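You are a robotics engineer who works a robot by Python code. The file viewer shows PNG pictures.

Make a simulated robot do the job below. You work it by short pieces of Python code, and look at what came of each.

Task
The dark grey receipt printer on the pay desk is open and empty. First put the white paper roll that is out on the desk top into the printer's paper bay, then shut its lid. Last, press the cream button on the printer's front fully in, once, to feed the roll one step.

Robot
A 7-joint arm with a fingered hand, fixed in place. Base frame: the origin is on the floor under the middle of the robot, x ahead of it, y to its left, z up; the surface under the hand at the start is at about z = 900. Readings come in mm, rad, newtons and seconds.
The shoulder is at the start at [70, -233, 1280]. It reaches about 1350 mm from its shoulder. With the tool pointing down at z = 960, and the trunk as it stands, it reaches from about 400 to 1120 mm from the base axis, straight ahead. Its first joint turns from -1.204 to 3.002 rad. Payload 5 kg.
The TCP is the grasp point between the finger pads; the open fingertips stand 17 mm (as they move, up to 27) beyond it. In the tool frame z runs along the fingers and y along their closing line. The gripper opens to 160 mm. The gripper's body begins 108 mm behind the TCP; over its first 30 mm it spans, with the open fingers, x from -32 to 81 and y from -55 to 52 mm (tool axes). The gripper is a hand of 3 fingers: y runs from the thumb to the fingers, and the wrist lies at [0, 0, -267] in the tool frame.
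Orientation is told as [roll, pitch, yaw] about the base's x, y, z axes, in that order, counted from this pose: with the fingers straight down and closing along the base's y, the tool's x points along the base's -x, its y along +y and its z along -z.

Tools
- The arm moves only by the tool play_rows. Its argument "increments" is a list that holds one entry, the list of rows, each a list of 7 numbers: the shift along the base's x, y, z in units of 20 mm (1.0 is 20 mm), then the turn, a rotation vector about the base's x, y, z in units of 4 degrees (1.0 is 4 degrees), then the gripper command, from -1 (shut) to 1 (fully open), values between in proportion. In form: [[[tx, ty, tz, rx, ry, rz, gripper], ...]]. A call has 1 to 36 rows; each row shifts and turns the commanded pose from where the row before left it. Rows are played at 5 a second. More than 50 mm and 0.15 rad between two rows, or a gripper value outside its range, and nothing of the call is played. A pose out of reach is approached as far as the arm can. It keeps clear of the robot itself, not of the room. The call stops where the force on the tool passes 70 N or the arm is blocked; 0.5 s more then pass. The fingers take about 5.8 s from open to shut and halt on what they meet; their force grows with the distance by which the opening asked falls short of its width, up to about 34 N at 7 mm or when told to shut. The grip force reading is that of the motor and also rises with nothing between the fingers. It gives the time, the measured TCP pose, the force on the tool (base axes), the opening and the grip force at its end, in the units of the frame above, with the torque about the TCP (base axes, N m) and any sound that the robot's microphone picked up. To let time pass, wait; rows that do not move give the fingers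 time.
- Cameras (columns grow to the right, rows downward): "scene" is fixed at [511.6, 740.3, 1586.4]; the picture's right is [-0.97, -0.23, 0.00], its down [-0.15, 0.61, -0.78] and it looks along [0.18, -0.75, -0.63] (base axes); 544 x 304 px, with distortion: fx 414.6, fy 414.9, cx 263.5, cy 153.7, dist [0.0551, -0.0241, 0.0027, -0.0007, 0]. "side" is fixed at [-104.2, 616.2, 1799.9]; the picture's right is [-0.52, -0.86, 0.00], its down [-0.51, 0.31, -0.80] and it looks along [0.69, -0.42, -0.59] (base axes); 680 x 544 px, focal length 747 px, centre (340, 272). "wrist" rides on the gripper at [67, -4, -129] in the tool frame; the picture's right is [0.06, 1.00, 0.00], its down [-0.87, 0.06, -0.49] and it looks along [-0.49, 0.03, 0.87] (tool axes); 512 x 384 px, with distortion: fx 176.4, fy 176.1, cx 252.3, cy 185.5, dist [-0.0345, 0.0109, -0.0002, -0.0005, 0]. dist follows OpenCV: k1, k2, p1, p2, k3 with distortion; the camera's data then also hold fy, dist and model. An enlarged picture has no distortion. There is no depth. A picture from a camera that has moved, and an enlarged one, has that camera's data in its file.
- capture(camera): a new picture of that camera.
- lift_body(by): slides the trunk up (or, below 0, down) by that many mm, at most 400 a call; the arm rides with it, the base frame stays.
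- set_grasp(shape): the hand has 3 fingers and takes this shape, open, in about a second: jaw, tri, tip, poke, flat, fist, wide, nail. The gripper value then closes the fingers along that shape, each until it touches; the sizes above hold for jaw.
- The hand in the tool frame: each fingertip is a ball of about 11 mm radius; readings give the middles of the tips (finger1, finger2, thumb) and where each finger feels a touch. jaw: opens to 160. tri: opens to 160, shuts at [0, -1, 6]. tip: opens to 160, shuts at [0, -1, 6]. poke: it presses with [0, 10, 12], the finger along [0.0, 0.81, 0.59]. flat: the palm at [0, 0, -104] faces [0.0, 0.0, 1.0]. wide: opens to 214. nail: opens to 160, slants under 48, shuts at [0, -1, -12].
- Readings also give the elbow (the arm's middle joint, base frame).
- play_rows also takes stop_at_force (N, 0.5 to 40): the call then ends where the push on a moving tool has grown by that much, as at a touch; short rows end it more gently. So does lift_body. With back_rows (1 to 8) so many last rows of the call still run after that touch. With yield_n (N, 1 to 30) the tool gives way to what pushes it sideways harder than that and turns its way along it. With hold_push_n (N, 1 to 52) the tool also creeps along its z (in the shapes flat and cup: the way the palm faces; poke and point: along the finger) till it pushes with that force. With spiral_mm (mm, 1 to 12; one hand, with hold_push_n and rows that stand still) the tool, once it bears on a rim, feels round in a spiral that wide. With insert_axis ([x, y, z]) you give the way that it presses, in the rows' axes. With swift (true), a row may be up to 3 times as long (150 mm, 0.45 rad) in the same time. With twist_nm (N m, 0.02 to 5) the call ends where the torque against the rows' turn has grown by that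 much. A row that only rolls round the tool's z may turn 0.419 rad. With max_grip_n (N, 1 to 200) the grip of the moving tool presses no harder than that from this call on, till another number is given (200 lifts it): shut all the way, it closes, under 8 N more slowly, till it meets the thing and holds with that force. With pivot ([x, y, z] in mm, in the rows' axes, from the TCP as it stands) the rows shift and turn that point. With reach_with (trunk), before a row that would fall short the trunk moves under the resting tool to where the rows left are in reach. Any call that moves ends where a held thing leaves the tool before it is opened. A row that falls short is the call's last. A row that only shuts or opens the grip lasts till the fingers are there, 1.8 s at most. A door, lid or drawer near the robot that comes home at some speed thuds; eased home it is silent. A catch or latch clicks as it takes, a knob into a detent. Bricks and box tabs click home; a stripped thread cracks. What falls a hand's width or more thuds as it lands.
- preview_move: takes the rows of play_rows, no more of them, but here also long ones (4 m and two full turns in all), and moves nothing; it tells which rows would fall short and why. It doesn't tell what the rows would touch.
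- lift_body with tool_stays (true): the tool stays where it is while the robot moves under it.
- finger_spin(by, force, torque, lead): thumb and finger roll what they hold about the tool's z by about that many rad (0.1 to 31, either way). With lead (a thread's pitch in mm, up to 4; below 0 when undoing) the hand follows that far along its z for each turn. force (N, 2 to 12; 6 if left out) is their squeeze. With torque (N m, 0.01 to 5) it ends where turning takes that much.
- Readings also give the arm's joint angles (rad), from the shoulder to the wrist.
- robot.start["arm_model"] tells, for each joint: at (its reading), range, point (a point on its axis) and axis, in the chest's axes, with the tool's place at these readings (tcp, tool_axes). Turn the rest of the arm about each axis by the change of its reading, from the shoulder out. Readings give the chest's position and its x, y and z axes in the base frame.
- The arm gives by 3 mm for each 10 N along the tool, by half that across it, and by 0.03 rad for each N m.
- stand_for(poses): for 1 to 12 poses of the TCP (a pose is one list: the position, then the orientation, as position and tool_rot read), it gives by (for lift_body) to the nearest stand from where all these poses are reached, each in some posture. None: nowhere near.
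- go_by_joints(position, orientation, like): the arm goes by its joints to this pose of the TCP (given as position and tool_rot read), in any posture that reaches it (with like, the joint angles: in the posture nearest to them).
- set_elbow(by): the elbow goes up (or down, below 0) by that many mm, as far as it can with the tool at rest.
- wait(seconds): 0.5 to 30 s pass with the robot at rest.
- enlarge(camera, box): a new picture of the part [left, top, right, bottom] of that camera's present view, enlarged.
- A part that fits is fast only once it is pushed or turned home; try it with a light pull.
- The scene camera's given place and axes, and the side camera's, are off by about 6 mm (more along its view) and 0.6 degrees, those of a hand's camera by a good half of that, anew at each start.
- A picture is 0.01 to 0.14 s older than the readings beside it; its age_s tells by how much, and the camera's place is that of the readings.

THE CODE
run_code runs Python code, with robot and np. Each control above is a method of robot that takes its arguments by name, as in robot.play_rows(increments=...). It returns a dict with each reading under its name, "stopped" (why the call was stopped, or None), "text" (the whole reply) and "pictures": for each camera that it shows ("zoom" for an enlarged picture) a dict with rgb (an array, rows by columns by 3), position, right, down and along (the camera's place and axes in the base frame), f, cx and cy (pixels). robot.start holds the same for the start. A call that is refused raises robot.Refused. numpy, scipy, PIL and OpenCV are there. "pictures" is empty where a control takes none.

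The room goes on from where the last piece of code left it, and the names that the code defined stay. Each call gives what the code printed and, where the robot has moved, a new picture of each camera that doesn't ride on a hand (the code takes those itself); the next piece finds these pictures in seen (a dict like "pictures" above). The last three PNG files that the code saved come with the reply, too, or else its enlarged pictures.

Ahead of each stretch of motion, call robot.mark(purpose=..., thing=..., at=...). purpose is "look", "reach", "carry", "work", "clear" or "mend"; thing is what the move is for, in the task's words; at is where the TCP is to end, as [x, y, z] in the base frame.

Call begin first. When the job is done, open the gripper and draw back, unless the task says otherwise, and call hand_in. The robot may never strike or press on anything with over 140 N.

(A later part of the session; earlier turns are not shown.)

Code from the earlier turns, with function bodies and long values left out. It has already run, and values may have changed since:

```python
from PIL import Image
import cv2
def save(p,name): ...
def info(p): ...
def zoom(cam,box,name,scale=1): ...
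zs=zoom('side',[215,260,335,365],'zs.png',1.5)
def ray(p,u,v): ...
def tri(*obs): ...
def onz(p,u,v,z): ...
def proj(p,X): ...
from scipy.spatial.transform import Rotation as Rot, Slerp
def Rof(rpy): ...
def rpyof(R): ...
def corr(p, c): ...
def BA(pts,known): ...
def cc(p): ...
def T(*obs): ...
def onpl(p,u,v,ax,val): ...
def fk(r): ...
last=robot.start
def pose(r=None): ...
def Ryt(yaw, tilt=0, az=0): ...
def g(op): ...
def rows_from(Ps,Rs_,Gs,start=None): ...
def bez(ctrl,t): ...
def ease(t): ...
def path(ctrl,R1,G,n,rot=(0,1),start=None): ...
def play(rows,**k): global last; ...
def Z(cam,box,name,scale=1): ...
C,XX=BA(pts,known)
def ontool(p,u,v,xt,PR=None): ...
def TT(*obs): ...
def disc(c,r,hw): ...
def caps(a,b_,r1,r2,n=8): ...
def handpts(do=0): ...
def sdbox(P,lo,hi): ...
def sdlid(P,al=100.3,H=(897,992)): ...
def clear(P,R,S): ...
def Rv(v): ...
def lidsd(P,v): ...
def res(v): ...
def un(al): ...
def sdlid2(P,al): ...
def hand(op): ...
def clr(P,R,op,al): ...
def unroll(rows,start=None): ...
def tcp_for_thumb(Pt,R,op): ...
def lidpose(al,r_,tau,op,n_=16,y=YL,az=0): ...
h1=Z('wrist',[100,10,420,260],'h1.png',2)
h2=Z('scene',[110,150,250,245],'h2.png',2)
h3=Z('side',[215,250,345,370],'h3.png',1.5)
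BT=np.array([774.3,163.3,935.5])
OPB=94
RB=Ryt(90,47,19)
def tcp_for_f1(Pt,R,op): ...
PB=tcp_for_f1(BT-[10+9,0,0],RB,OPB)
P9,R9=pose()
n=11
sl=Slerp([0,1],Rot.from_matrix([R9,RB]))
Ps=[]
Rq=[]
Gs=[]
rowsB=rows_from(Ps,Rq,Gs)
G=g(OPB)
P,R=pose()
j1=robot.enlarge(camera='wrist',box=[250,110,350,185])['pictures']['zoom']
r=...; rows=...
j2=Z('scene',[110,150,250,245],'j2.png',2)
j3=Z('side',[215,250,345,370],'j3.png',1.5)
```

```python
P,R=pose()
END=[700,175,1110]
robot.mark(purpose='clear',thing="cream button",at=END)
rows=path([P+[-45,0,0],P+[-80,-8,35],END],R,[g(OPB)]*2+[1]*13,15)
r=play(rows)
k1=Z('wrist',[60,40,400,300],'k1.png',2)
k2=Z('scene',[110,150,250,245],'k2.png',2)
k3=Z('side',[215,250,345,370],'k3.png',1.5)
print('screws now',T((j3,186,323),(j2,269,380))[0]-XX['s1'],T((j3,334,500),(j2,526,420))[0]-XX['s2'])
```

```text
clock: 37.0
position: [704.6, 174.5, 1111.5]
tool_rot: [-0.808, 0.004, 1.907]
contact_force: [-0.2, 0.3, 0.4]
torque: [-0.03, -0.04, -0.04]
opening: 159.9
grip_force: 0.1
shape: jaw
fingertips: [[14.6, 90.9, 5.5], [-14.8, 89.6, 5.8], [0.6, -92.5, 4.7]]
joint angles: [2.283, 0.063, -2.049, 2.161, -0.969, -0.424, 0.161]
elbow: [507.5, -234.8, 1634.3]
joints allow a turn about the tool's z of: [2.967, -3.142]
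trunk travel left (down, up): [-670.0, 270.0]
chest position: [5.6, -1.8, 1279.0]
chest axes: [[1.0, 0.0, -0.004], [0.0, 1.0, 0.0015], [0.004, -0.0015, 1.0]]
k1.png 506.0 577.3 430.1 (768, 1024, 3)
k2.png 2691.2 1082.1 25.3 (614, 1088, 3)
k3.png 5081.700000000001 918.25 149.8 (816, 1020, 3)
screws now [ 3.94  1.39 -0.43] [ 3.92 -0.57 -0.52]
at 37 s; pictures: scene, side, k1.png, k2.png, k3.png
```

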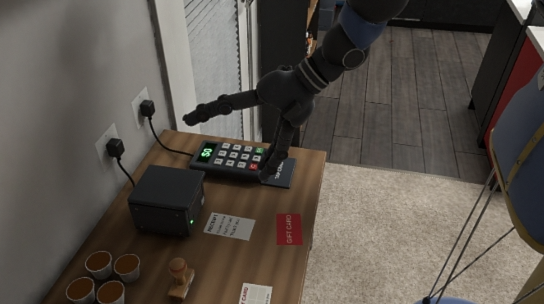

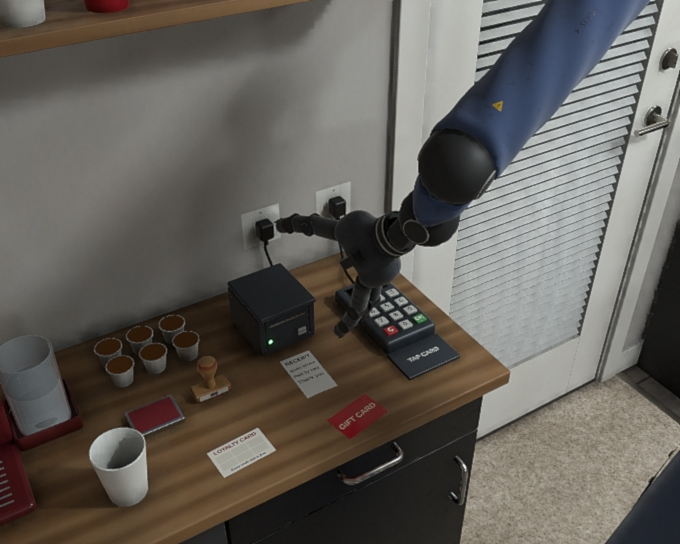

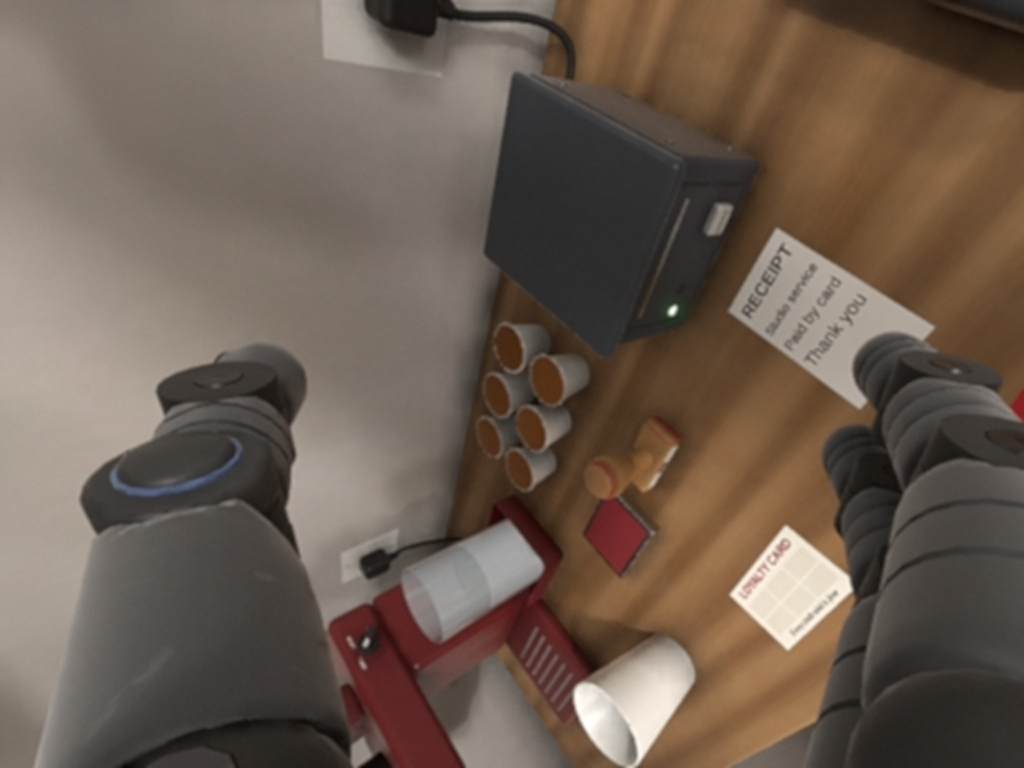

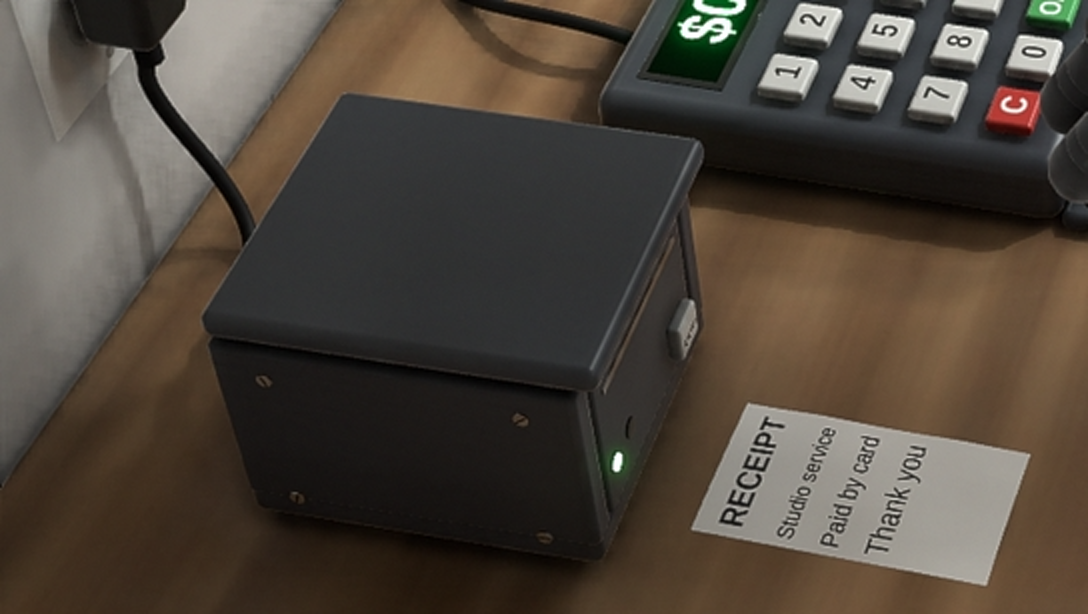

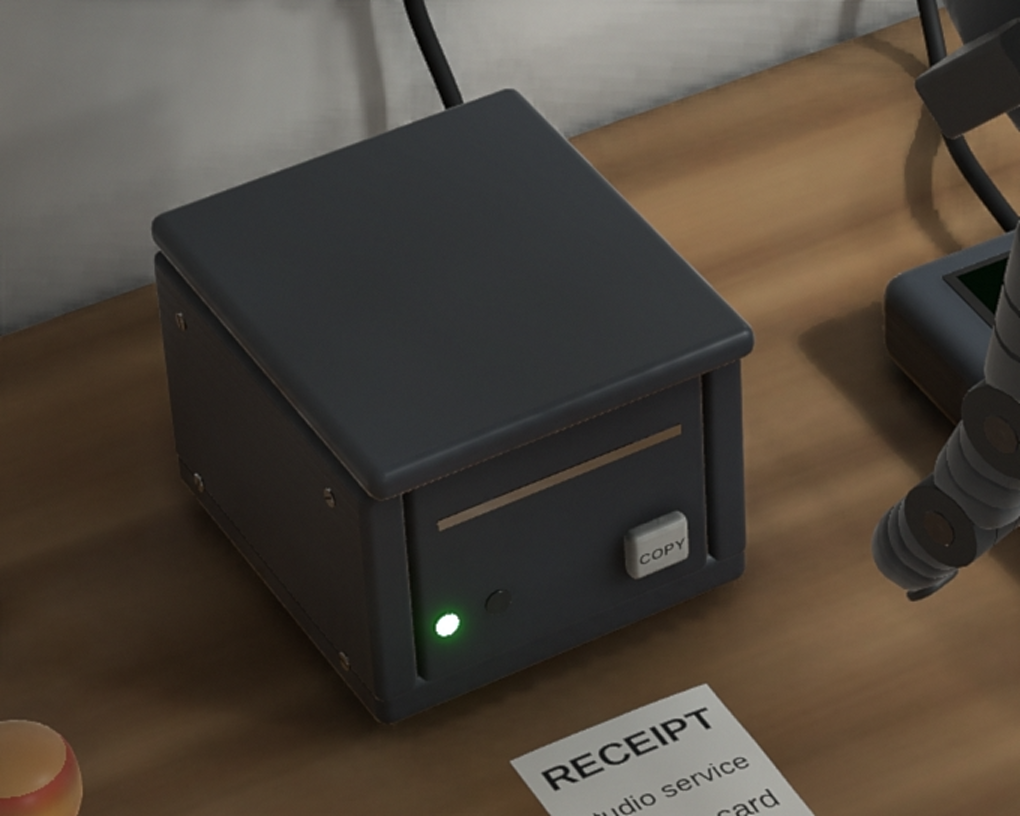

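Request:
hand_in()

```text
Handed in.
```

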